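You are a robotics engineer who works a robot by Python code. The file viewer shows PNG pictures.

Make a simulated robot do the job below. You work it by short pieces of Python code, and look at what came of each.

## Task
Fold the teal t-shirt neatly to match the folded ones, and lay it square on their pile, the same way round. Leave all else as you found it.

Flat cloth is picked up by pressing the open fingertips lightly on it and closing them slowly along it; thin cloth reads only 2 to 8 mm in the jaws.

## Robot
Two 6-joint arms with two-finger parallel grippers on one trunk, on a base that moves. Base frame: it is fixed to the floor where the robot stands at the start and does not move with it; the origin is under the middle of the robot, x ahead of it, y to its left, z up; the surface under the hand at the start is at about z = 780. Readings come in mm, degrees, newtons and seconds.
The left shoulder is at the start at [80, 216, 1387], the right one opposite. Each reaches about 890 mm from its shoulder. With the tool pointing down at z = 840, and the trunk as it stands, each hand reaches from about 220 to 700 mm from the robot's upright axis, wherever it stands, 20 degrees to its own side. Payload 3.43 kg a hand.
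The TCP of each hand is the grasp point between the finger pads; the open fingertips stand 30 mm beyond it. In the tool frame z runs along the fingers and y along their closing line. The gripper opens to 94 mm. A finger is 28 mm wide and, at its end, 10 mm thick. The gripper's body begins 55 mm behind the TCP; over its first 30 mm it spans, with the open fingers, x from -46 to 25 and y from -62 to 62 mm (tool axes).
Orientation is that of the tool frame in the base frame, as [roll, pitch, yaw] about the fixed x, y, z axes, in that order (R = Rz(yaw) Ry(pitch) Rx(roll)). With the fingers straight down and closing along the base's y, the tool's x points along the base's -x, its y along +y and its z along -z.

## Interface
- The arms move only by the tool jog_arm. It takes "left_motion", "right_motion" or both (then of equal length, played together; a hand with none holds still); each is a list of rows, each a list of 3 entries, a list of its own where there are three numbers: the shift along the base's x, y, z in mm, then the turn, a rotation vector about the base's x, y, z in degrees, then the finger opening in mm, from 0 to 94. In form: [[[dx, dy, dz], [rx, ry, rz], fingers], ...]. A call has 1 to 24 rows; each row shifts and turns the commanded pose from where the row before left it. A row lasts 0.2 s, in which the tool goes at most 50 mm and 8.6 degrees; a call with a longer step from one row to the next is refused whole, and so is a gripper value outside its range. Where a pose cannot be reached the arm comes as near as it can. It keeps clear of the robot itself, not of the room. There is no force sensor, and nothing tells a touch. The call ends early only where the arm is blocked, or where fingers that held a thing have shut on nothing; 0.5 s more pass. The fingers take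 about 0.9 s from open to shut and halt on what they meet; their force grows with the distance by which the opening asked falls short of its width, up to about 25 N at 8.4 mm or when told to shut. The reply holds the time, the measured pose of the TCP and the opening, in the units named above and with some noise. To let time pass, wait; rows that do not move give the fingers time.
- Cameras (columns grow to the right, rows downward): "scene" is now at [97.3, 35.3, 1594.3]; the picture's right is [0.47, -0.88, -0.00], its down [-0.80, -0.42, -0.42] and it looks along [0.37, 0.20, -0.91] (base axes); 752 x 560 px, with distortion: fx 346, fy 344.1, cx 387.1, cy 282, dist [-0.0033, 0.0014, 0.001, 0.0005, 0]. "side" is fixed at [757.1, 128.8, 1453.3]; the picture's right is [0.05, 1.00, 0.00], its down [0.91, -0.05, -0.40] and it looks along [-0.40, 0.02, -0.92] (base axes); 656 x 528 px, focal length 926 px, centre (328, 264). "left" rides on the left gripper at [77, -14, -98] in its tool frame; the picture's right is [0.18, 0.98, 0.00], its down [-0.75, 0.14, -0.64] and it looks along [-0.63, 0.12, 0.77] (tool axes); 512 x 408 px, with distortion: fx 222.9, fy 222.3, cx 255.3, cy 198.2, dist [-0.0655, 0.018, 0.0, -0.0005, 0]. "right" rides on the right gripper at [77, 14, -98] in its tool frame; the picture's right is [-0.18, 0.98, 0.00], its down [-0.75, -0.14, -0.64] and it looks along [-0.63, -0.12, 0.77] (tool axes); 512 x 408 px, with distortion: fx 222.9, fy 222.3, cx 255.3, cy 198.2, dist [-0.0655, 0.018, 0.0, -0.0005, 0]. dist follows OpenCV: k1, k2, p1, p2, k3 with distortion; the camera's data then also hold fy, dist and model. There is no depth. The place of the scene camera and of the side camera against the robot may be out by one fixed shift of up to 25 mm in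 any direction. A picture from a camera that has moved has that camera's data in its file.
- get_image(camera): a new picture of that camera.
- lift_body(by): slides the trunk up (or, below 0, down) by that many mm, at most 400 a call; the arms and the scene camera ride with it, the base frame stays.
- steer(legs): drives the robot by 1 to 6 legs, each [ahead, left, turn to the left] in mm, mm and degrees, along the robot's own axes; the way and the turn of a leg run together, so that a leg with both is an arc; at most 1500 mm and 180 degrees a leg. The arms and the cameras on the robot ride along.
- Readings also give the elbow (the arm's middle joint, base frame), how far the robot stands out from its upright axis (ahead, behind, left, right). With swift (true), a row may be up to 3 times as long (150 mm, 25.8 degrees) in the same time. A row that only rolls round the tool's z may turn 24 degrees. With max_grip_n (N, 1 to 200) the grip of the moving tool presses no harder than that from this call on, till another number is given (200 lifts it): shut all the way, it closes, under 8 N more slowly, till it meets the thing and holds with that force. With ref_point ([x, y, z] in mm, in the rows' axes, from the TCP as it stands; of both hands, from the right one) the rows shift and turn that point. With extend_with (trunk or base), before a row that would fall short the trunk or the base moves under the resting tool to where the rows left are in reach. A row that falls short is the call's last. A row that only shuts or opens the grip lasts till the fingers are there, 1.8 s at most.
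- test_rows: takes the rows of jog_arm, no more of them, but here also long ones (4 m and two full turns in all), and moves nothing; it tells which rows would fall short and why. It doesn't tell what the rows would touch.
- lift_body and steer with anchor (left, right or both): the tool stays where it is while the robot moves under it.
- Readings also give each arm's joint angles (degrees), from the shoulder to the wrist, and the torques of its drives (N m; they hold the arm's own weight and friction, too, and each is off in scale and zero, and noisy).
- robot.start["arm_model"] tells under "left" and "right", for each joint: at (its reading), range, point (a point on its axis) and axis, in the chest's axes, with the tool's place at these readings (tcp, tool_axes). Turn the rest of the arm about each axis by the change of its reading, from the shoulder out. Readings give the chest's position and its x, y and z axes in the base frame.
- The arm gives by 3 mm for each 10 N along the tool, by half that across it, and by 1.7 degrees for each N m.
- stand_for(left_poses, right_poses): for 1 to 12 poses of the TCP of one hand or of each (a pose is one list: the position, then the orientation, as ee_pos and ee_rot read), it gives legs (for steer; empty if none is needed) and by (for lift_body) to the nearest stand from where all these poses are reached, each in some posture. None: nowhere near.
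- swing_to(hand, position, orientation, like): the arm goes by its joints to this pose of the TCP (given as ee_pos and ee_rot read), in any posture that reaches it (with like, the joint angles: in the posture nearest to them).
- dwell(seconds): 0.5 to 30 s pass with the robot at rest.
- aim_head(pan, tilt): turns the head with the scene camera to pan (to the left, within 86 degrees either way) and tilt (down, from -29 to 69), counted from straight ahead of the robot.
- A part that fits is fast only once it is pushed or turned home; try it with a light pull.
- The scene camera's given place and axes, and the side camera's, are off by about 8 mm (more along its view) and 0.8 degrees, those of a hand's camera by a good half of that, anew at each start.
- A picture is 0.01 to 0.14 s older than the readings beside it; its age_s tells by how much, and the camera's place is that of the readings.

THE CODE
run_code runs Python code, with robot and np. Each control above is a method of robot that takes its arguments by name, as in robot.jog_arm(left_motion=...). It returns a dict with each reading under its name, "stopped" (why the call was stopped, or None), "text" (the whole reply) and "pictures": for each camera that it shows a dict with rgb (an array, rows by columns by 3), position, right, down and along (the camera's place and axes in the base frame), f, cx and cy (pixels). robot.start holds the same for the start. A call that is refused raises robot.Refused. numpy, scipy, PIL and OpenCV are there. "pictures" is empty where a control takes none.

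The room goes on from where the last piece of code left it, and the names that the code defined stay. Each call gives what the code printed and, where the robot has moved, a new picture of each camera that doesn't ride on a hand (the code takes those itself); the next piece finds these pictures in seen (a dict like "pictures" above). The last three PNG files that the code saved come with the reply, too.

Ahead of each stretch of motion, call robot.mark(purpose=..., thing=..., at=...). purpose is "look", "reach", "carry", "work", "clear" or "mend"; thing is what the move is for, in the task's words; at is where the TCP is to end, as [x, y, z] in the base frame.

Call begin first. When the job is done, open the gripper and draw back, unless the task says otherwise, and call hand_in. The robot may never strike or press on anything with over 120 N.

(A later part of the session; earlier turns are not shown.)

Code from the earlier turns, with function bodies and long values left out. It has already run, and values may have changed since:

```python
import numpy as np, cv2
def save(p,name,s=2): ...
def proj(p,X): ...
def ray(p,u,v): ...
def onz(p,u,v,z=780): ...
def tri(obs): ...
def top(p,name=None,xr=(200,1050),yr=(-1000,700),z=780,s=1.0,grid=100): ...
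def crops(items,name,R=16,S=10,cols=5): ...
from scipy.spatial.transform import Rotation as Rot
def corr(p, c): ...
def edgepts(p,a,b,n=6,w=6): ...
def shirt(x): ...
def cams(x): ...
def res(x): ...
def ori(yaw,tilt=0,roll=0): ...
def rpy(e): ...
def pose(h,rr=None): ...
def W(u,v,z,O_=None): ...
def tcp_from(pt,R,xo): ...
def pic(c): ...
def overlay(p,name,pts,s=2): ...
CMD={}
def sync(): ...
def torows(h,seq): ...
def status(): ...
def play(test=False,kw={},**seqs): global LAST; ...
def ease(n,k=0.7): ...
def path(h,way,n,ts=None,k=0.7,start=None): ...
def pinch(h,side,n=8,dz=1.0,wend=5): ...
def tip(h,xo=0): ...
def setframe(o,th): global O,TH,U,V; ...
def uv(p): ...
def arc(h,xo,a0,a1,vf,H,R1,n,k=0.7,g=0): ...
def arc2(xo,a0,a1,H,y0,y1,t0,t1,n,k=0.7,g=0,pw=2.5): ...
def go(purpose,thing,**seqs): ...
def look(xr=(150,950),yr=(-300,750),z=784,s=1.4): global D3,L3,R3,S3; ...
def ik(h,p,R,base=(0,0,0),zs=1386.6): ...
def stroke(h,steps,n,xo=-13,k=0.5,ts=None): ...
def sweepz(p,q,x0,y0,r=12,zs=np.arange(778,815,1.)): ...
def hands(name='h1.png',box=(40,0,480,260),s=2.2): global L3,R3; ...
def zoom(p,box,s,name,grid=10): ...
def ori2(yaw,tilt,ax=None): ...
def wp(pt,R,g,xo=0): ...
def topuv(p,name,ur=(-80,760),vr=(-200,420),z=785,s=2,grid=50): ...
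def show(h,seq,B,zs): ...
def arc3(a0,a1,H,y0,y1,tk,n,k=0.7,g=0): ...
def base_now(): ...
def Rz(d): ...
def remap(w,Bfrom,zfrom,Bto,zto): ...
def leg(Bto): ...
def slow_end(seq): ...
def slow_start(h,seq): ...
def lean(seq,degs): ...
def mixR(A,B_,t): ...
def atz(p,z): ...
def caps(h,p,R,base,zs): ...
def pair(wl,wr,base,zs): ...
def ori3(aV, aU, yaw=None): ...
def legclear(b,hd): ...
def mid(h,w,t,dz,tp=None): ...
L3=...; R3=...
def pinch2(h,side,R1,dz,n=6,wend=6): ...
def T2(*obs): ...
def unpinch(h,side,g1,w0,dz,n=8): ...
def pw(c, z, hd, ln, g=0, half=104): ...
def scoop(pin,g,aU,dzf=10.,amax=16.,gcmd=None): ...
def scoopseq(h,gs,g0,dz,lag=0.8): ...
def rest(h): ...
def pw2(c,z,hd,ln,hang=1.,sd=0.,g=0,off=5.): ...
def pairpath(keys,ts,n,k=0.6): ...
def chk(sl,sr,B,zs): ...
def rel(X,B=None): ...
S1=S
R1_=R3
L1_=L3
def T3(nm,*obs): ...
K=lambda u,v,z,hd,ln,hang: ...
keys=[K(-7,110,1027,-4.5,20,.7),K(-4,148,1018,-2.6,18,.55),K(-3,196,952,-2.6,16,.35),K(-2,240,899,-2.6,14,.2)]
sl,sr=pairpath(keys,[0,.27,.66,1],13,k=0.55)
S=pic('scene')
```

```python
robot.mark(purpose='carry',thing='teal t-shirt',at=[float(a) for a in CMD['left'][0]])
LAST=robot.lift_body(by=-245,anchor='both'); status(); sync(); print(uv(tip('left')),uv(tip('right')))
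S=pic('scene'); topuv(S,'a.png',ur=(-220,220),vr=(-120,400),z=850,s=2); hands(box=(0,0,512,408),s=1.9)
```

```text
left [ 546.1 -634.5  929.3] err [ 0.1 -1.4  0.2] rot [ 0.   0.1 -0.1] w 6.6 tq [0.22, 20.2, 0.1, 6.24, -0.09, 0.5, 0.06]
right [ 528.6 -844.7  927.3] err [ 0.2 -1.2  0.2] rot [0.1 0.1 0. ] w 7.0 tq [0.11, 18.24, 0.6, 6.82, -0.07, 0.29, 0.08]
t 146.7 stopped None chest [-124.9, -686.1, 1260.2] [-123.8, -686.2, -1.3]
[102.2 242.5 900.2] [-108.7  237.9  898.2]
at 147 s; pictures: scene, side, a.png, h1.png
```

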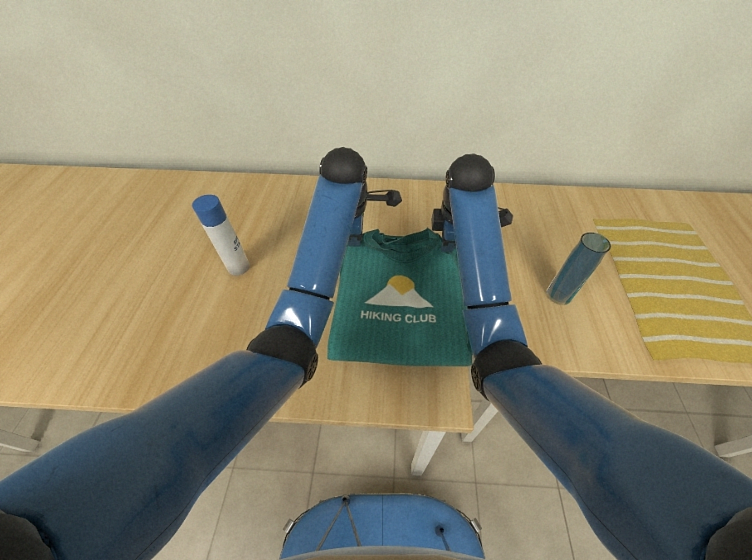

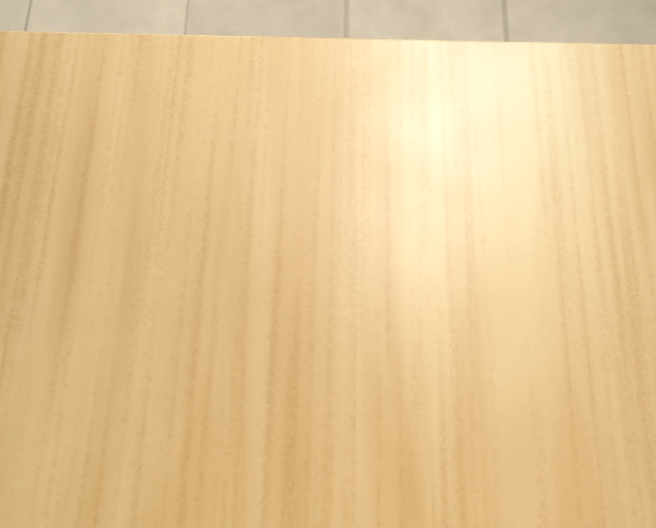

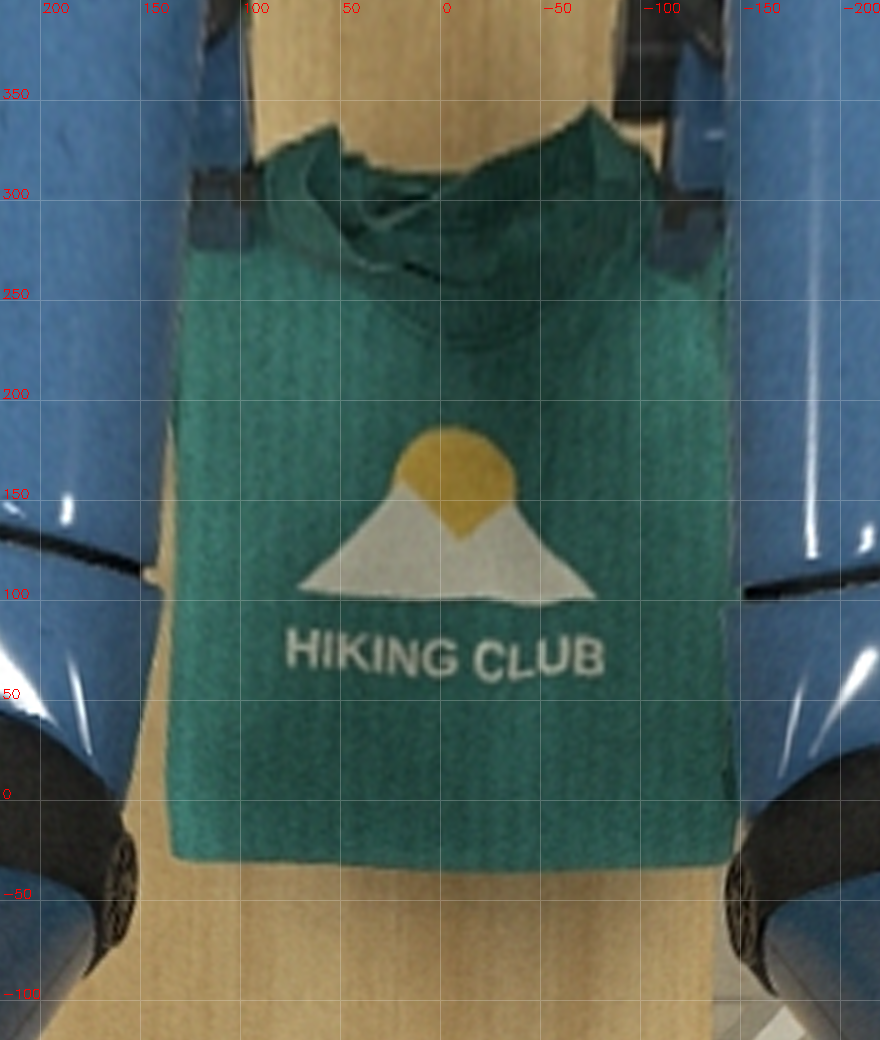

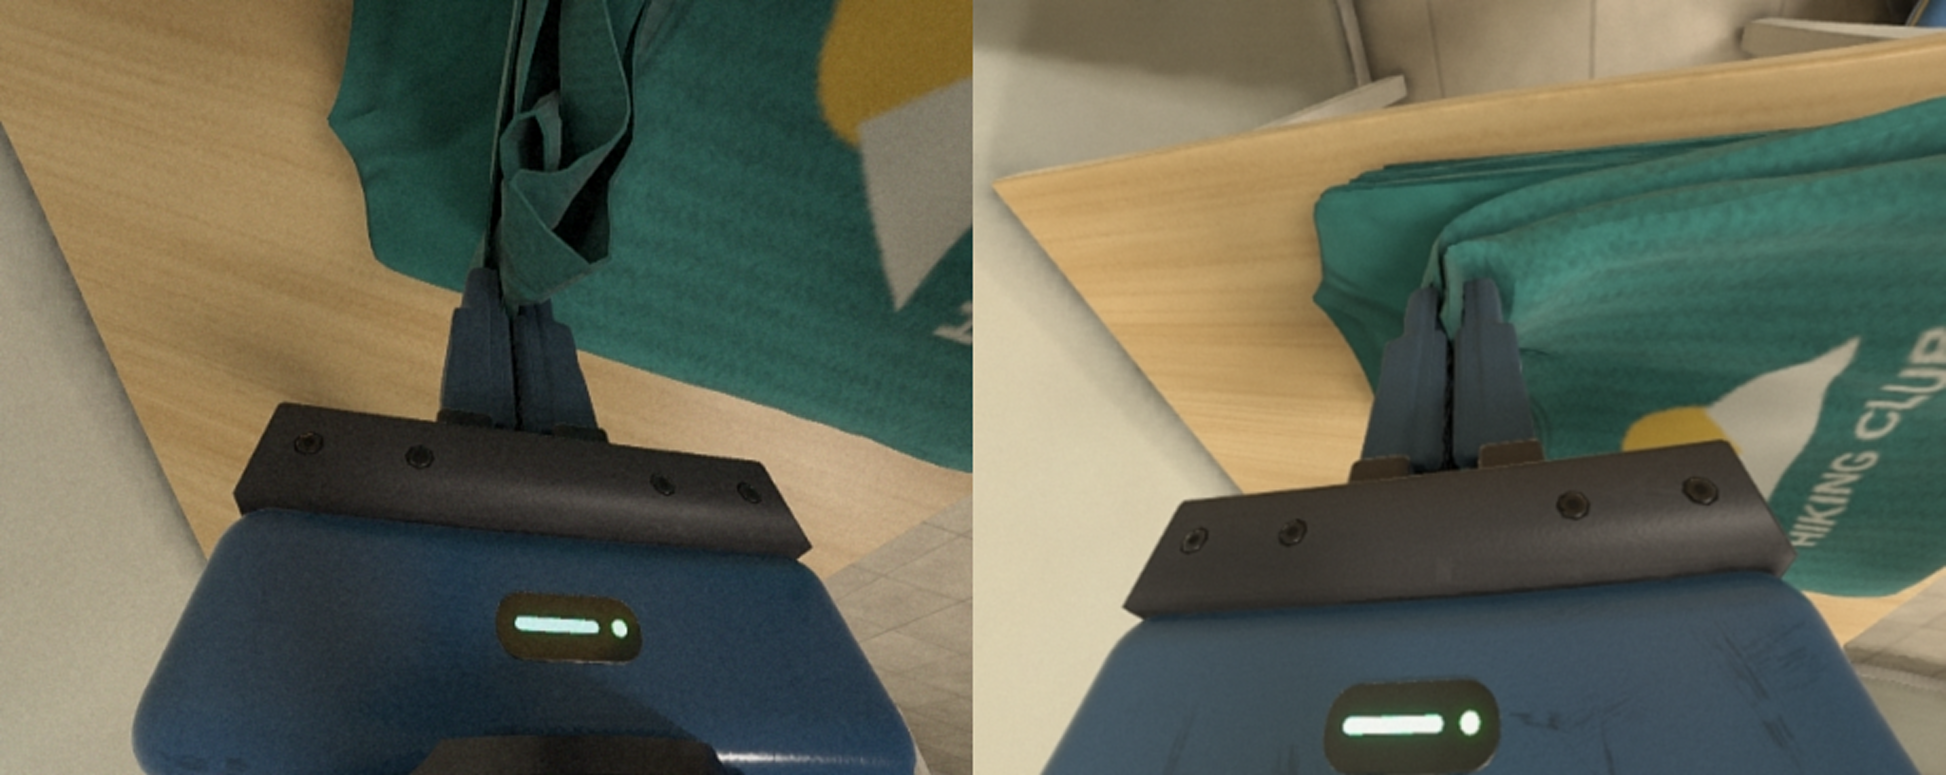

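```python
keys=[K(-3,240,899,-2.6,14,.2),K(2,262,892,-2.6,11,.15),K(3,276,872,-2.6,7,.05)]
sl,sr=pairpath(keys,[0,.55,1],7,k=0.6); chk(sl,sr,*base_now())
go('carry','teal t-shirt',left=sl,right=sr)
S=pic('scene'); topuv(S,'a.png',ur=(-220,220),vr=(-120,400),z=850,s=2); hands(box=(0,0,512,408),s=1.9)
```

```text
[(20, 59, 105, 108, 580, 554), (24, 59, 104, 107, 588, 562), (24, 59, 103, 107, 599, 574), (28, 59, 102, 106, 611, 586), (32, 59, 100, 105, 624, 598), (36, 59, 99, 104, 634, 609), (37, 59, 98, 103, 641, 616)]
rows [(7, 10, np.float64(1.5)), (7, 9, np.float64(1.5))]
left [ 585.9 -630.9  901.6] err [-0.6 -0.4 -0.4] rot [ 0.1 -0.1  0.1] w 6.6 tq [0.18, 22.02, 0.12, 7.01, -0.05, 0.23, 0.03]
right [ 567.3 -841.2  901.3] err [-0.2 -0.3 -0.2] rot [-0.1  0.  -0.1] w 7.0 tq [0.75, 19.93, 0.12, 7.84, 0.03, 0.18, 0.03]
t 148.9 stopped None chest [-125.0, -686.0, 1260.3] [-123.8, -686.2, -1.3]
at 150 s; pictures: scene, side, a.png, h1.png
```

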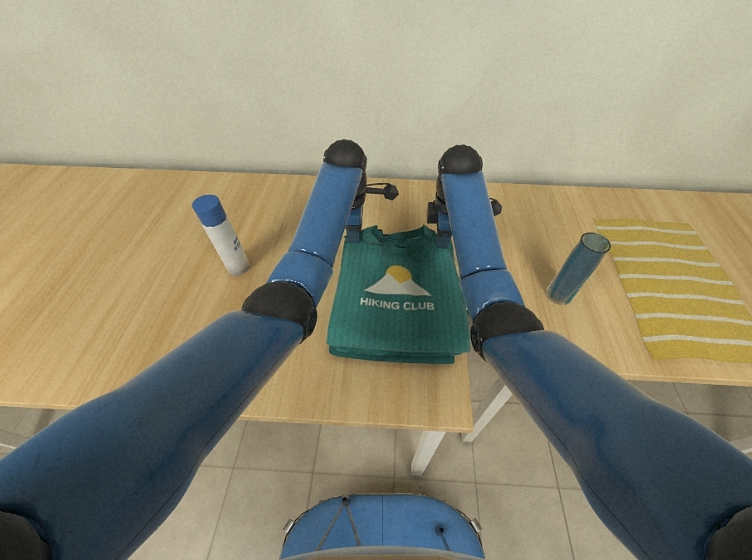

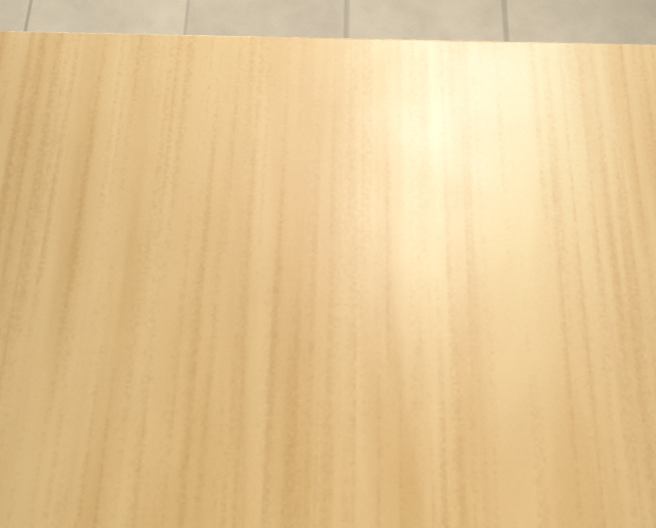

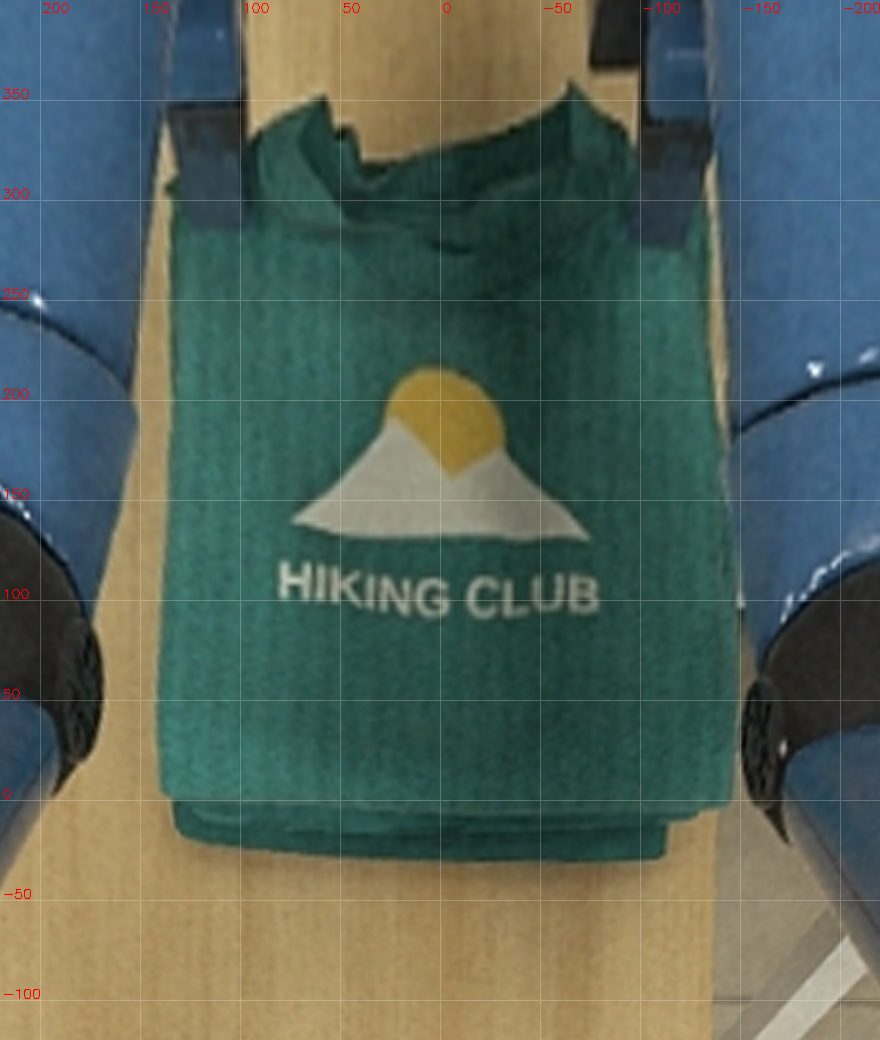

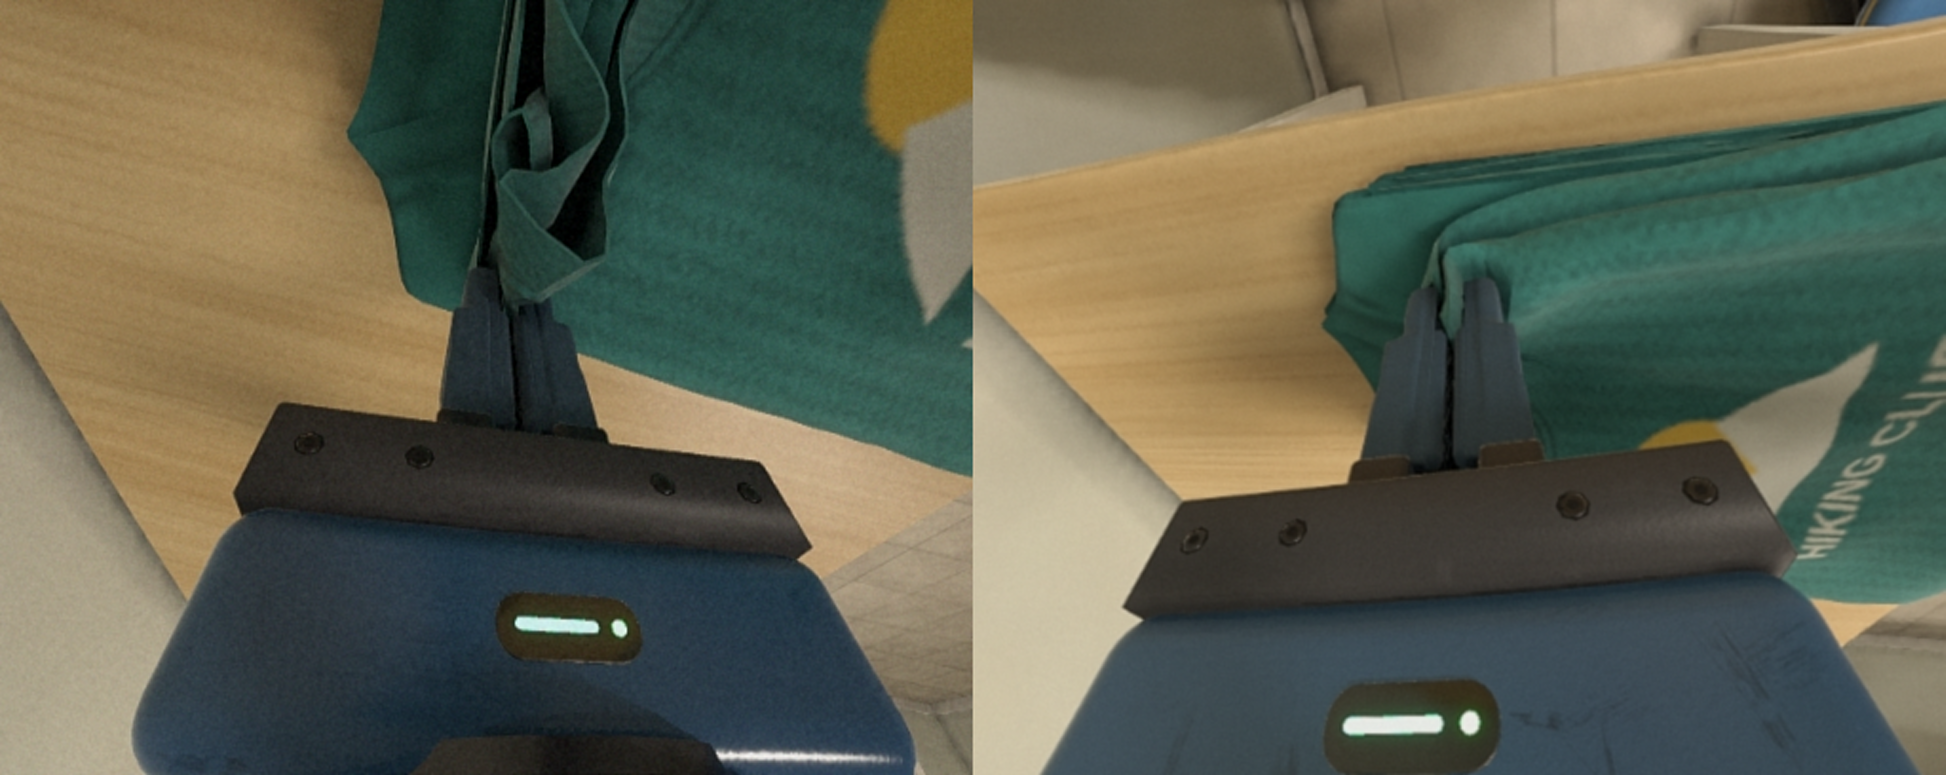

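```python
L5,R5=L3,R3
zoom(L5,(160,20,330,190),6,'a.png'); zoom(R5,(160,60,330,230),6,'b.png')
T2((L5,183.5,69),(S1,372.8,285.3),(R1_,190,135.5)); T2((R5,184.5,170.5),(S1,418,286.5),(R1_,168.5,77))
T2((L5,216,154),(S1,352.5,291.2),(R1_,203.5,159),(L1_,175,41.5)); T2((R5,191,108),(S1,438,294),(R1_,166,44));
```

```text
[ 73.2 359.3 817.8] [array([-1.3, -0.7]), array([0.3, 0.1]), array([0.3, 0.5])]
[-73.8 358.6 819.8] [array([-1.1,  0.2]), array([0.4, 0.2]), array([0.4, 0.6])]
[134.7 323.2 832.6] [array([-1.9, -0.6]), array([ 0.4, -0.1]), array([0.5, 1.1]), array([ 0.7, -0.6])]
[-135.9  324.8  827.6] [array([-1.5, -0.9]), array([0.4, 0.4]), array([0.2, 1.3])]
at 150 s; pictures: a.png, b.png
```

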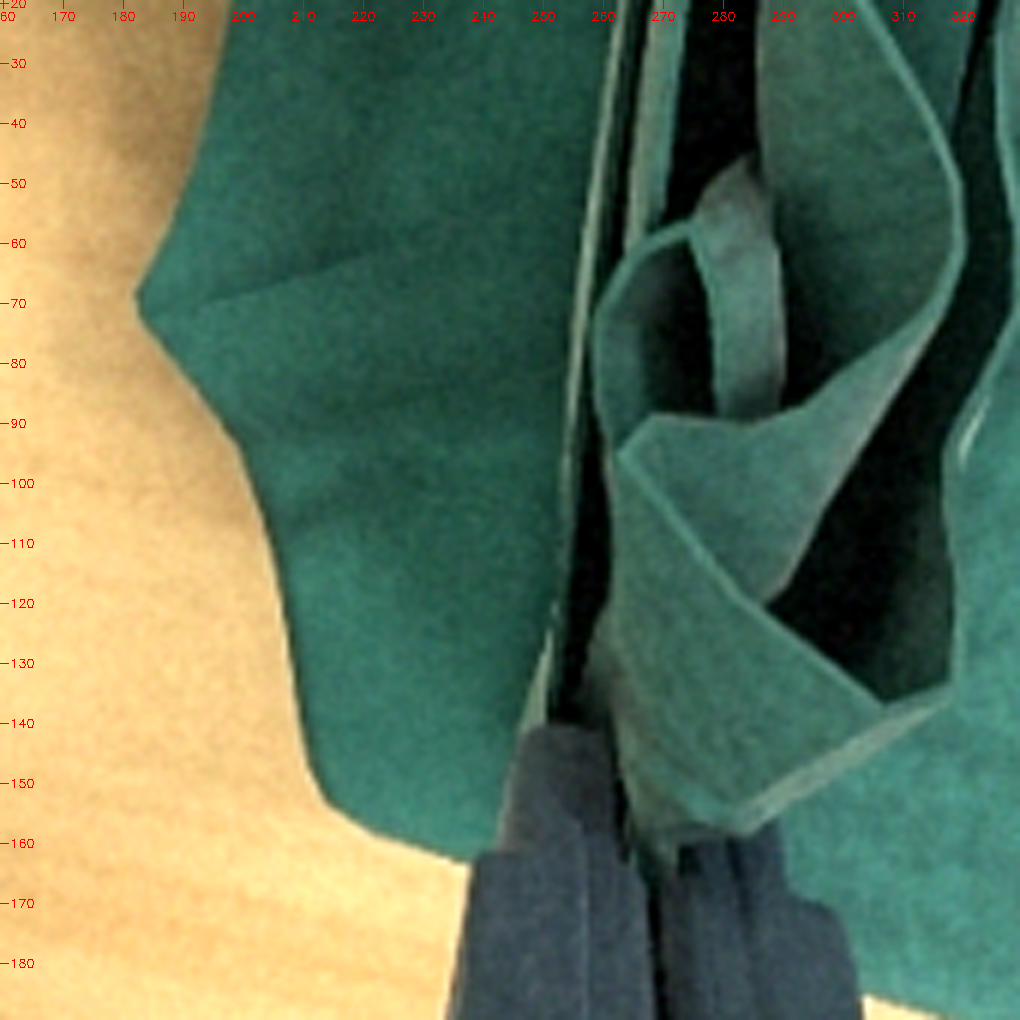

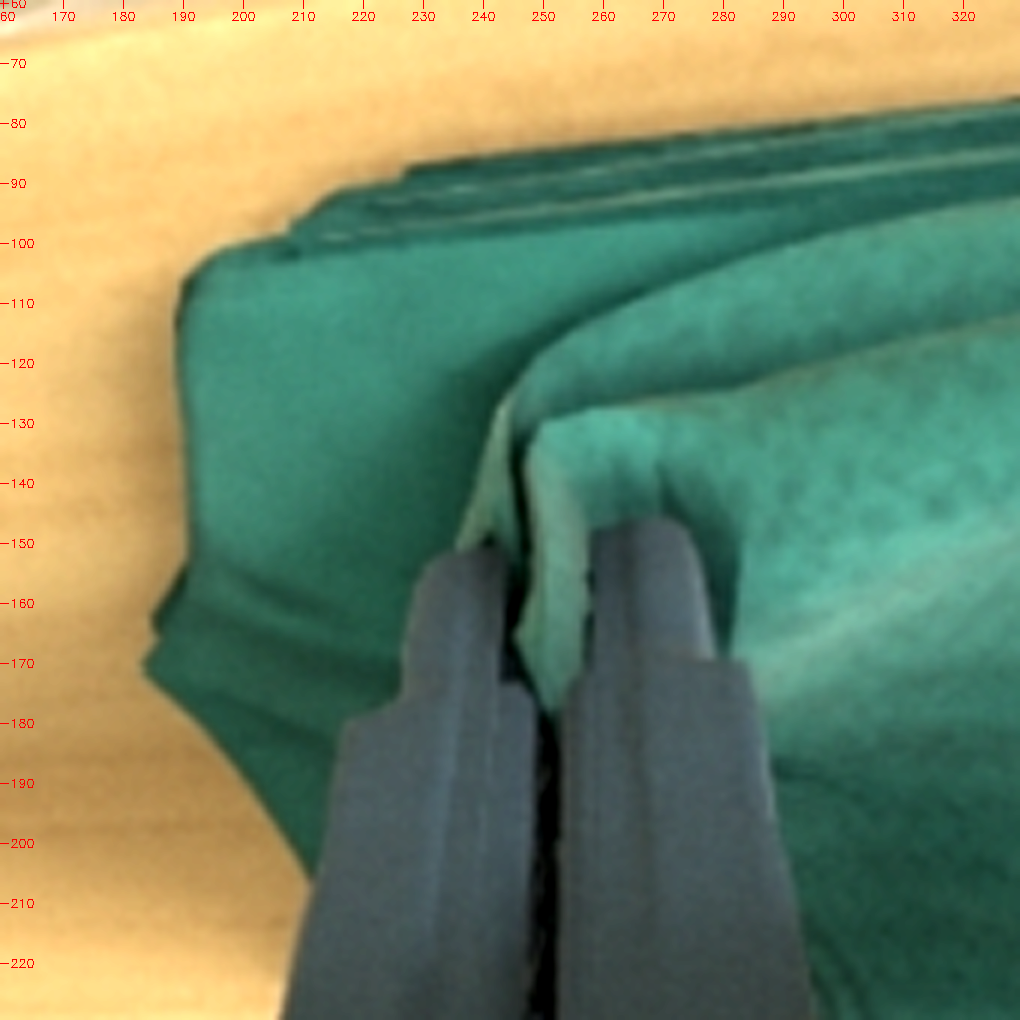

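```python
def fing(u,v,z,ln,g,gcmd=None,hd=-2.6):
    # pose with the near finger's tip at (u,v,z); fingers lean toward the wall by ln
    l=Rz(hd)@np.array([0,1.,0]); R=Rot.from_rotvec(-np.radians(ln)*l).as_matrix()@ori(hd+90)
    return wp(W(u,v,z)-(g/2+5)*R[:,1],R,g if gcmd is None else gcmd)
PN={h:uv(tip(h)+8.5*CMD[h][1][:,1]) for h in CMD}; print(PN)
sq={}
for h in CMD:
    u,v,_=PN[h]; v+=3
    s=path(h,[fing(u,v,847,4,7,0)],4)
    prev=7
    for g,ln in ((16,4.5),(26,5.5),(36,6.5),(46,7.5)):
        s.append(fing(u,v,847,ln,g+(prev-g)*0.8,g)); prev=g
    s.append(fing(u,v,847,8,46)); sq[h]=s
chk(sq['left'],sq['right'],*base_now())
go('carry','teal t-shirt',**sq)
S=pic('scene'); topuv(S,'a.png',ur=(-220,220),vr=(-120,400),z=850,s=2); hands(box=(100,0,420,260),s=3)
```

```text
{'left': array([108.4, 270.7, 871.2]), 'right': array([-102.7,  264.5,  870.7])}
[(33, 59, 97, 102, 645, 619), (26, 59, 95, 101, 652, 626), (20, 59, 94, 100, 658, 633), (16, 59, 93, 99, 662, 636), (17, 59, 93, 99, 661, 635), (17, 59, 91, 98, 661, 636), (16, 59, 90, 97, 662, 636), (15, 59, 89, 96, 663, 637), (14, 59, 88, 95, 664, 639)]
rows [(9, 8, np.float64(1.0)), (9, 8, np.float64(1.0))]
left [ 606.6 -631.7  881.5] err [-1.7 -0.2  0.9] rot [ 0.   0.1 -0.1] w 46.4 tq [0.24, 22.2, 0.19, 6.12, -0.12, 0.82, 0.02]
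right [ 588.9 -842.1  881.8] err [-0.3 -0.2  1.2] rot [-0.1  0.1 -0.2] w 45.6 tq [0.52, 18.58, 0.37, 6.38, 0.16, -0.04, 0.13]
t 155.8 stopped None chest [-126.0, -686.1, 1260.5] [-123.7, -686.2, -1.3]
at 156 s; pictures: scene, side, a.png, h1.png
```

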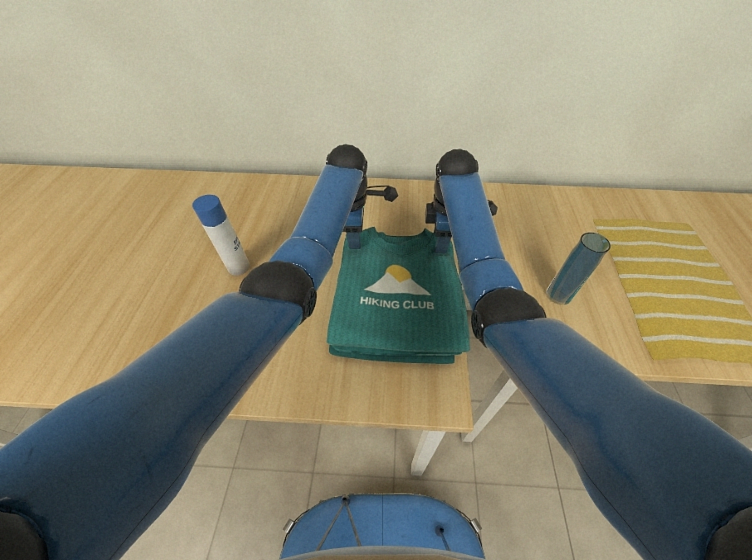

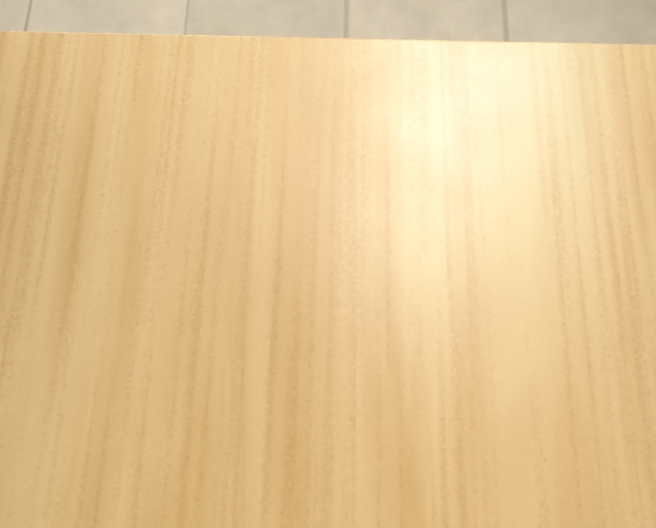

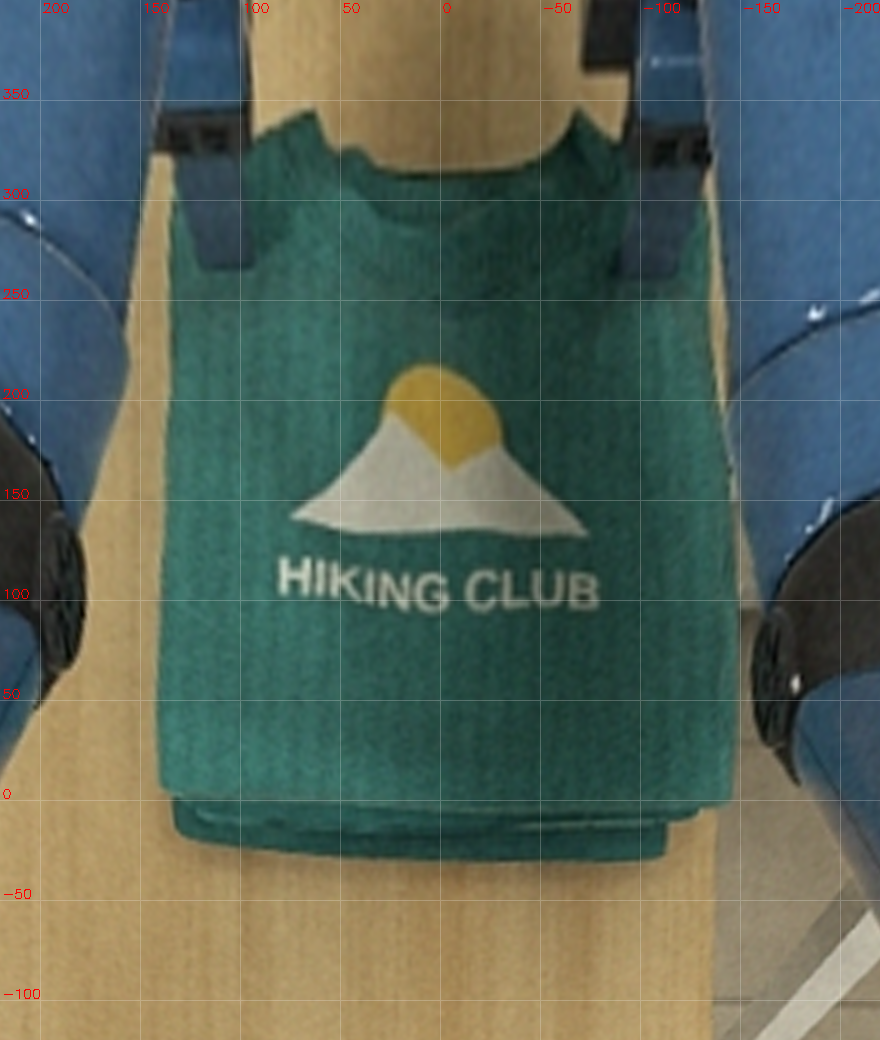

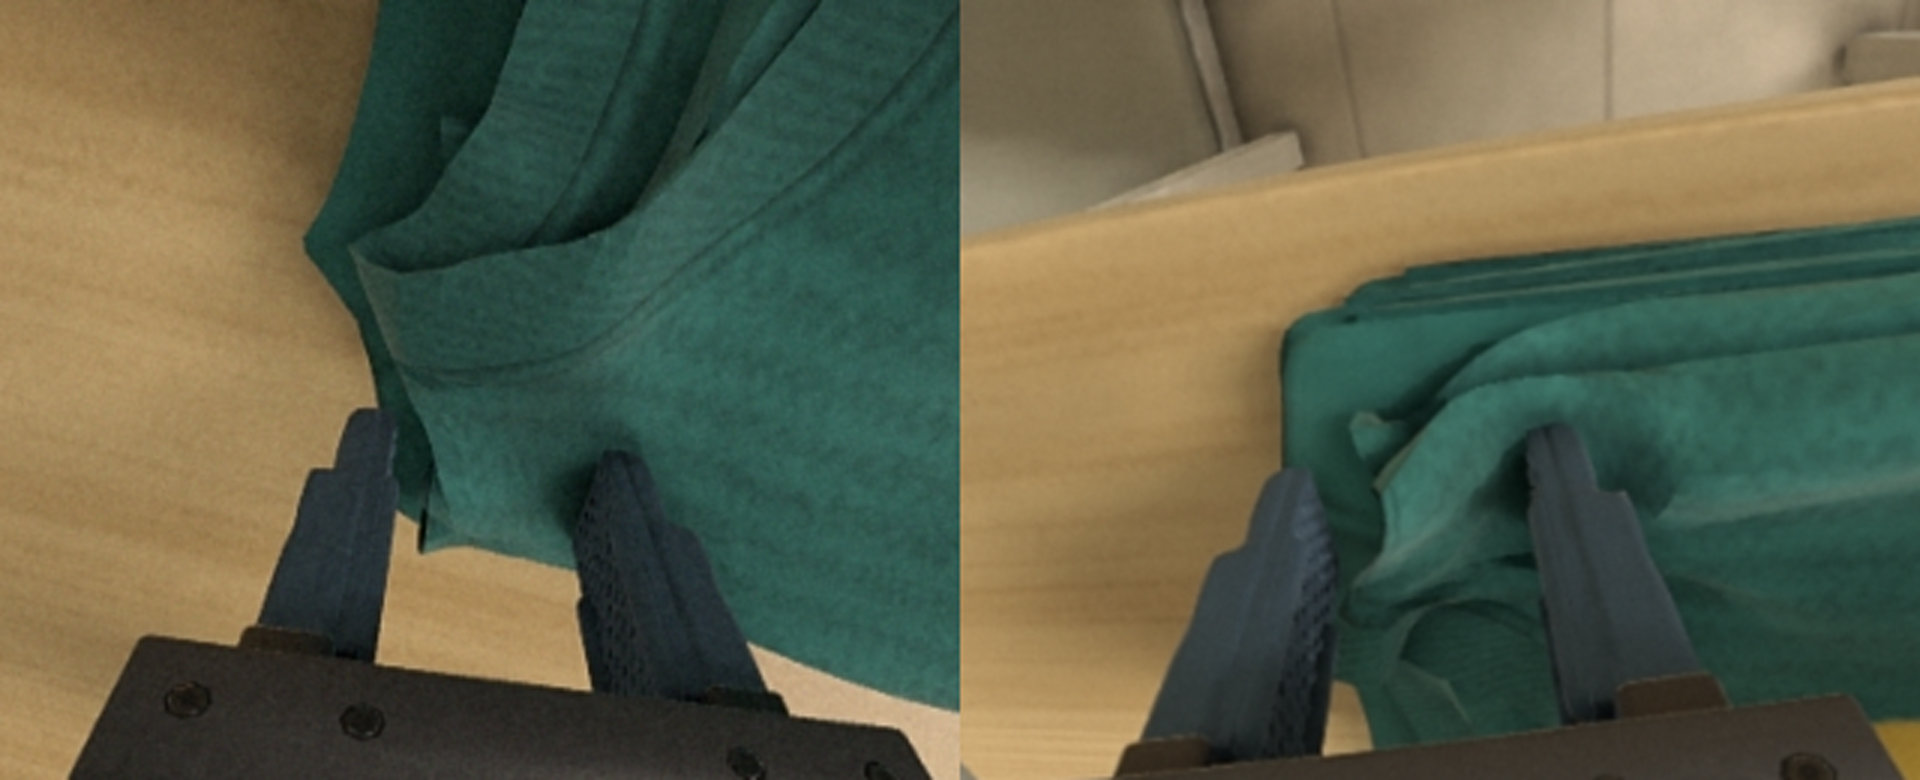

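```python
PN={h:uv(tip(h)+28*CMD[h][1][:,1]) for h in CMD}; print(PN)
sq={h:path(h,[fing(PN[h][0],PN[h][1]+1,863,10,46)],3) for h in CMD}
go('clear','teal t-shirt',**sq)
S=pic('scene'); topuv(S,'a.png',ur=(-220,220),vr=(-120,400),z=850,s=2); hands(box=(100,0,420,260),s=3); L6,R6,S6=L3,R3,S
```

```text
{'left': array([108.4, 273.7, 847. ]), 'right': array([-102.7,  267.5,  847. ])}
rows [(3, 8, np.float64(0.9)), (3, 8, np.float64(0.9))]
left [ 607.4 -631.4  896.7] err [-0.7  0.2 -0.7] rot [-0.  -0.2 -0.1] w 46.0 tq [-0.27, 23.02, 0.16, 6.63, -0.09, 0.36, 0.05]
right [ 587.8 -842.4  896.7] err [-1.2 -0.5 -0.7] rot [-0.1  0.1 -0.2] w 45.6 tq [-0.26, 20.9, 0.66, 7.01, -0.06, 0.08, 0.08]
t 156.6 stopped None chest [-125.3, -686.0, 1260.4] [-123.8, -686.2, -1.3]
at 157 s; pictures: scene, side, a.png, h1.png
```

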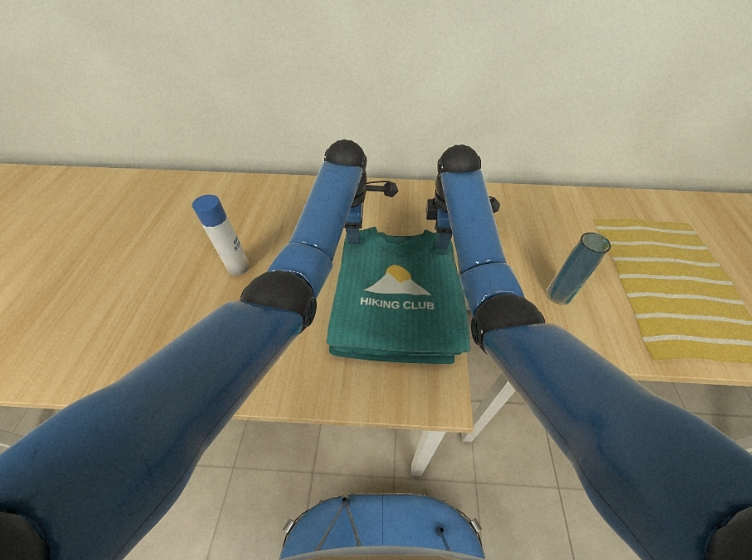

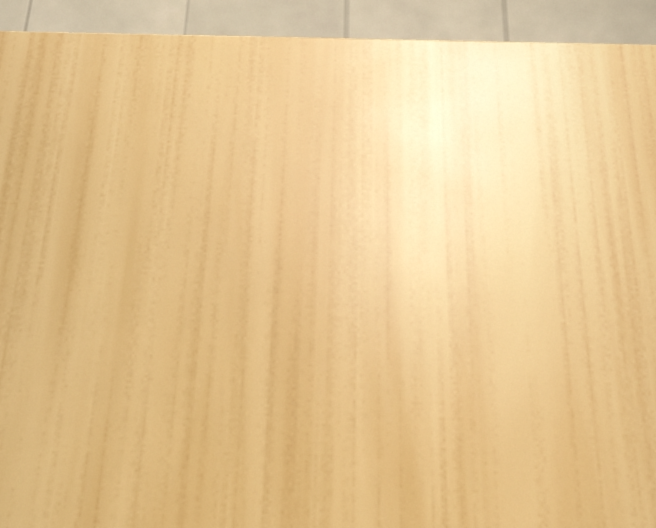

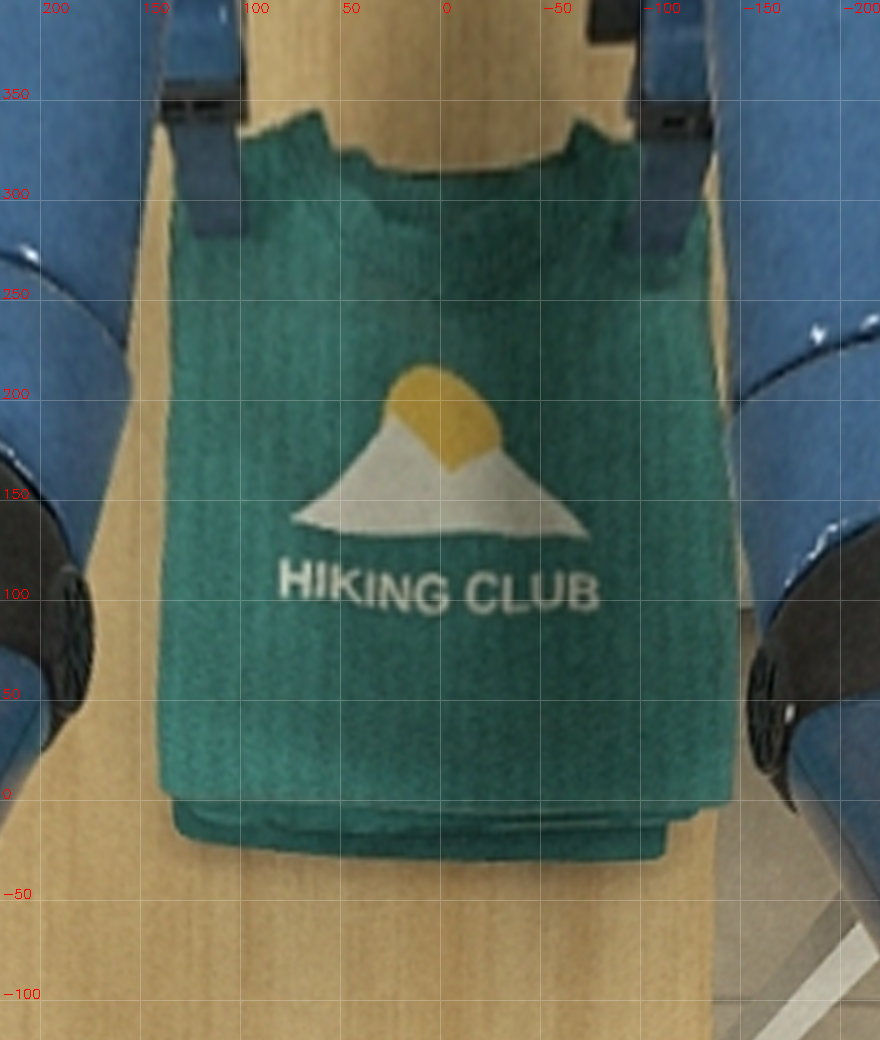

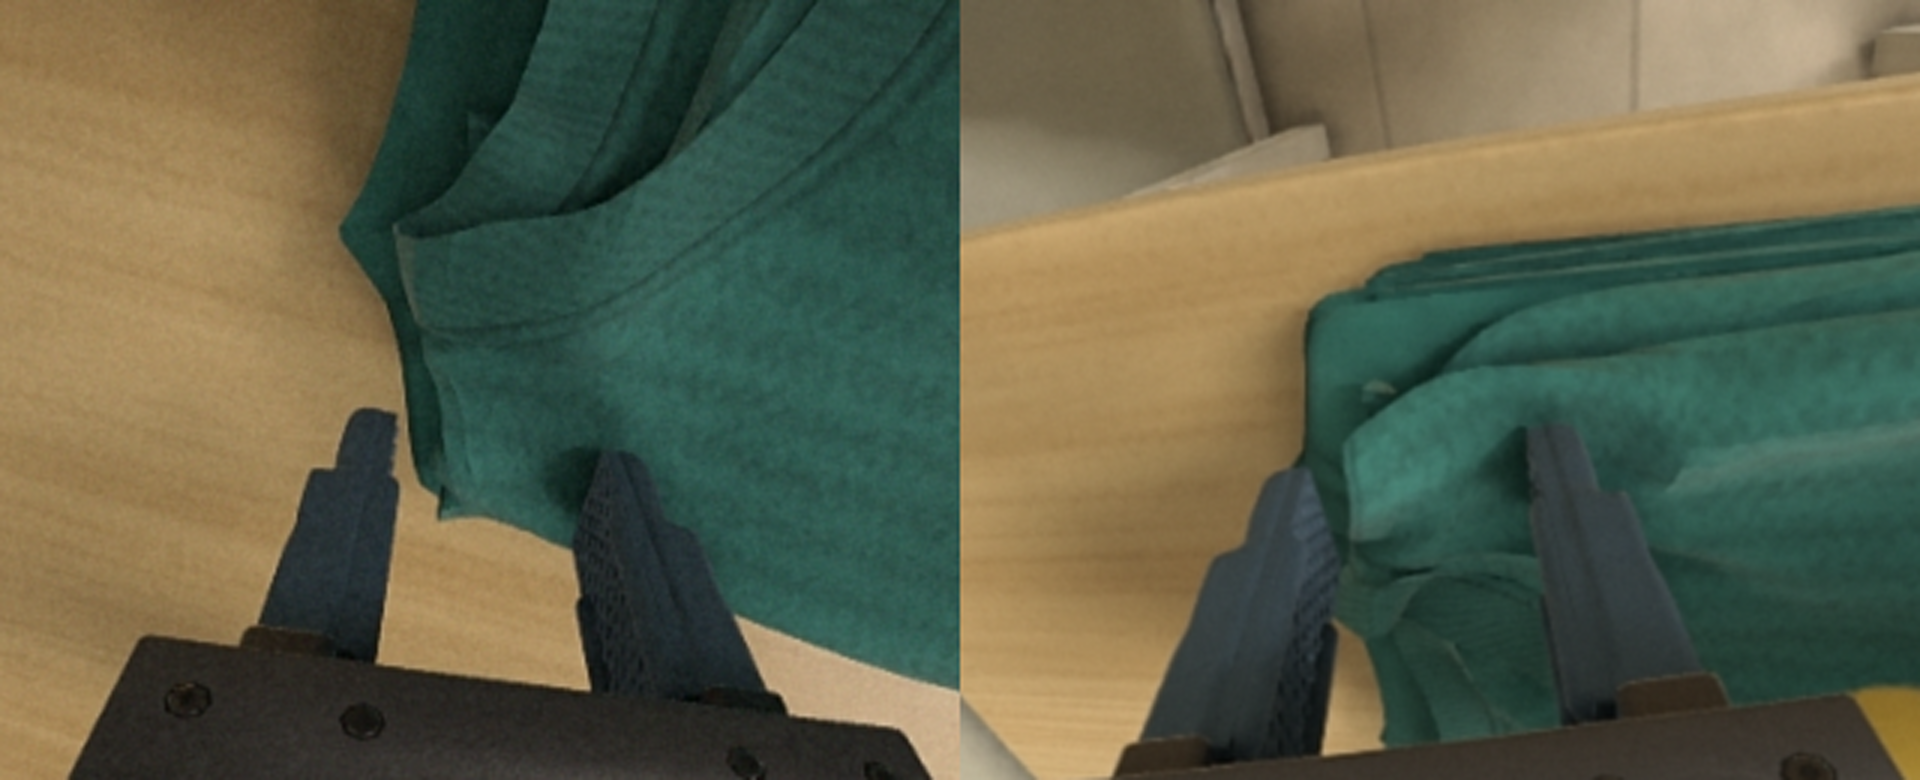

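```python
zoom(S6,(315,215,485,375),6,'a.png'); zoom(L6,(180,0,512,250),4,'b.png'); zoom(R6,(180,40,512,260),4,'c.png')
```

```text
at 157 s; pictures: a.png, b.png, c.png
```

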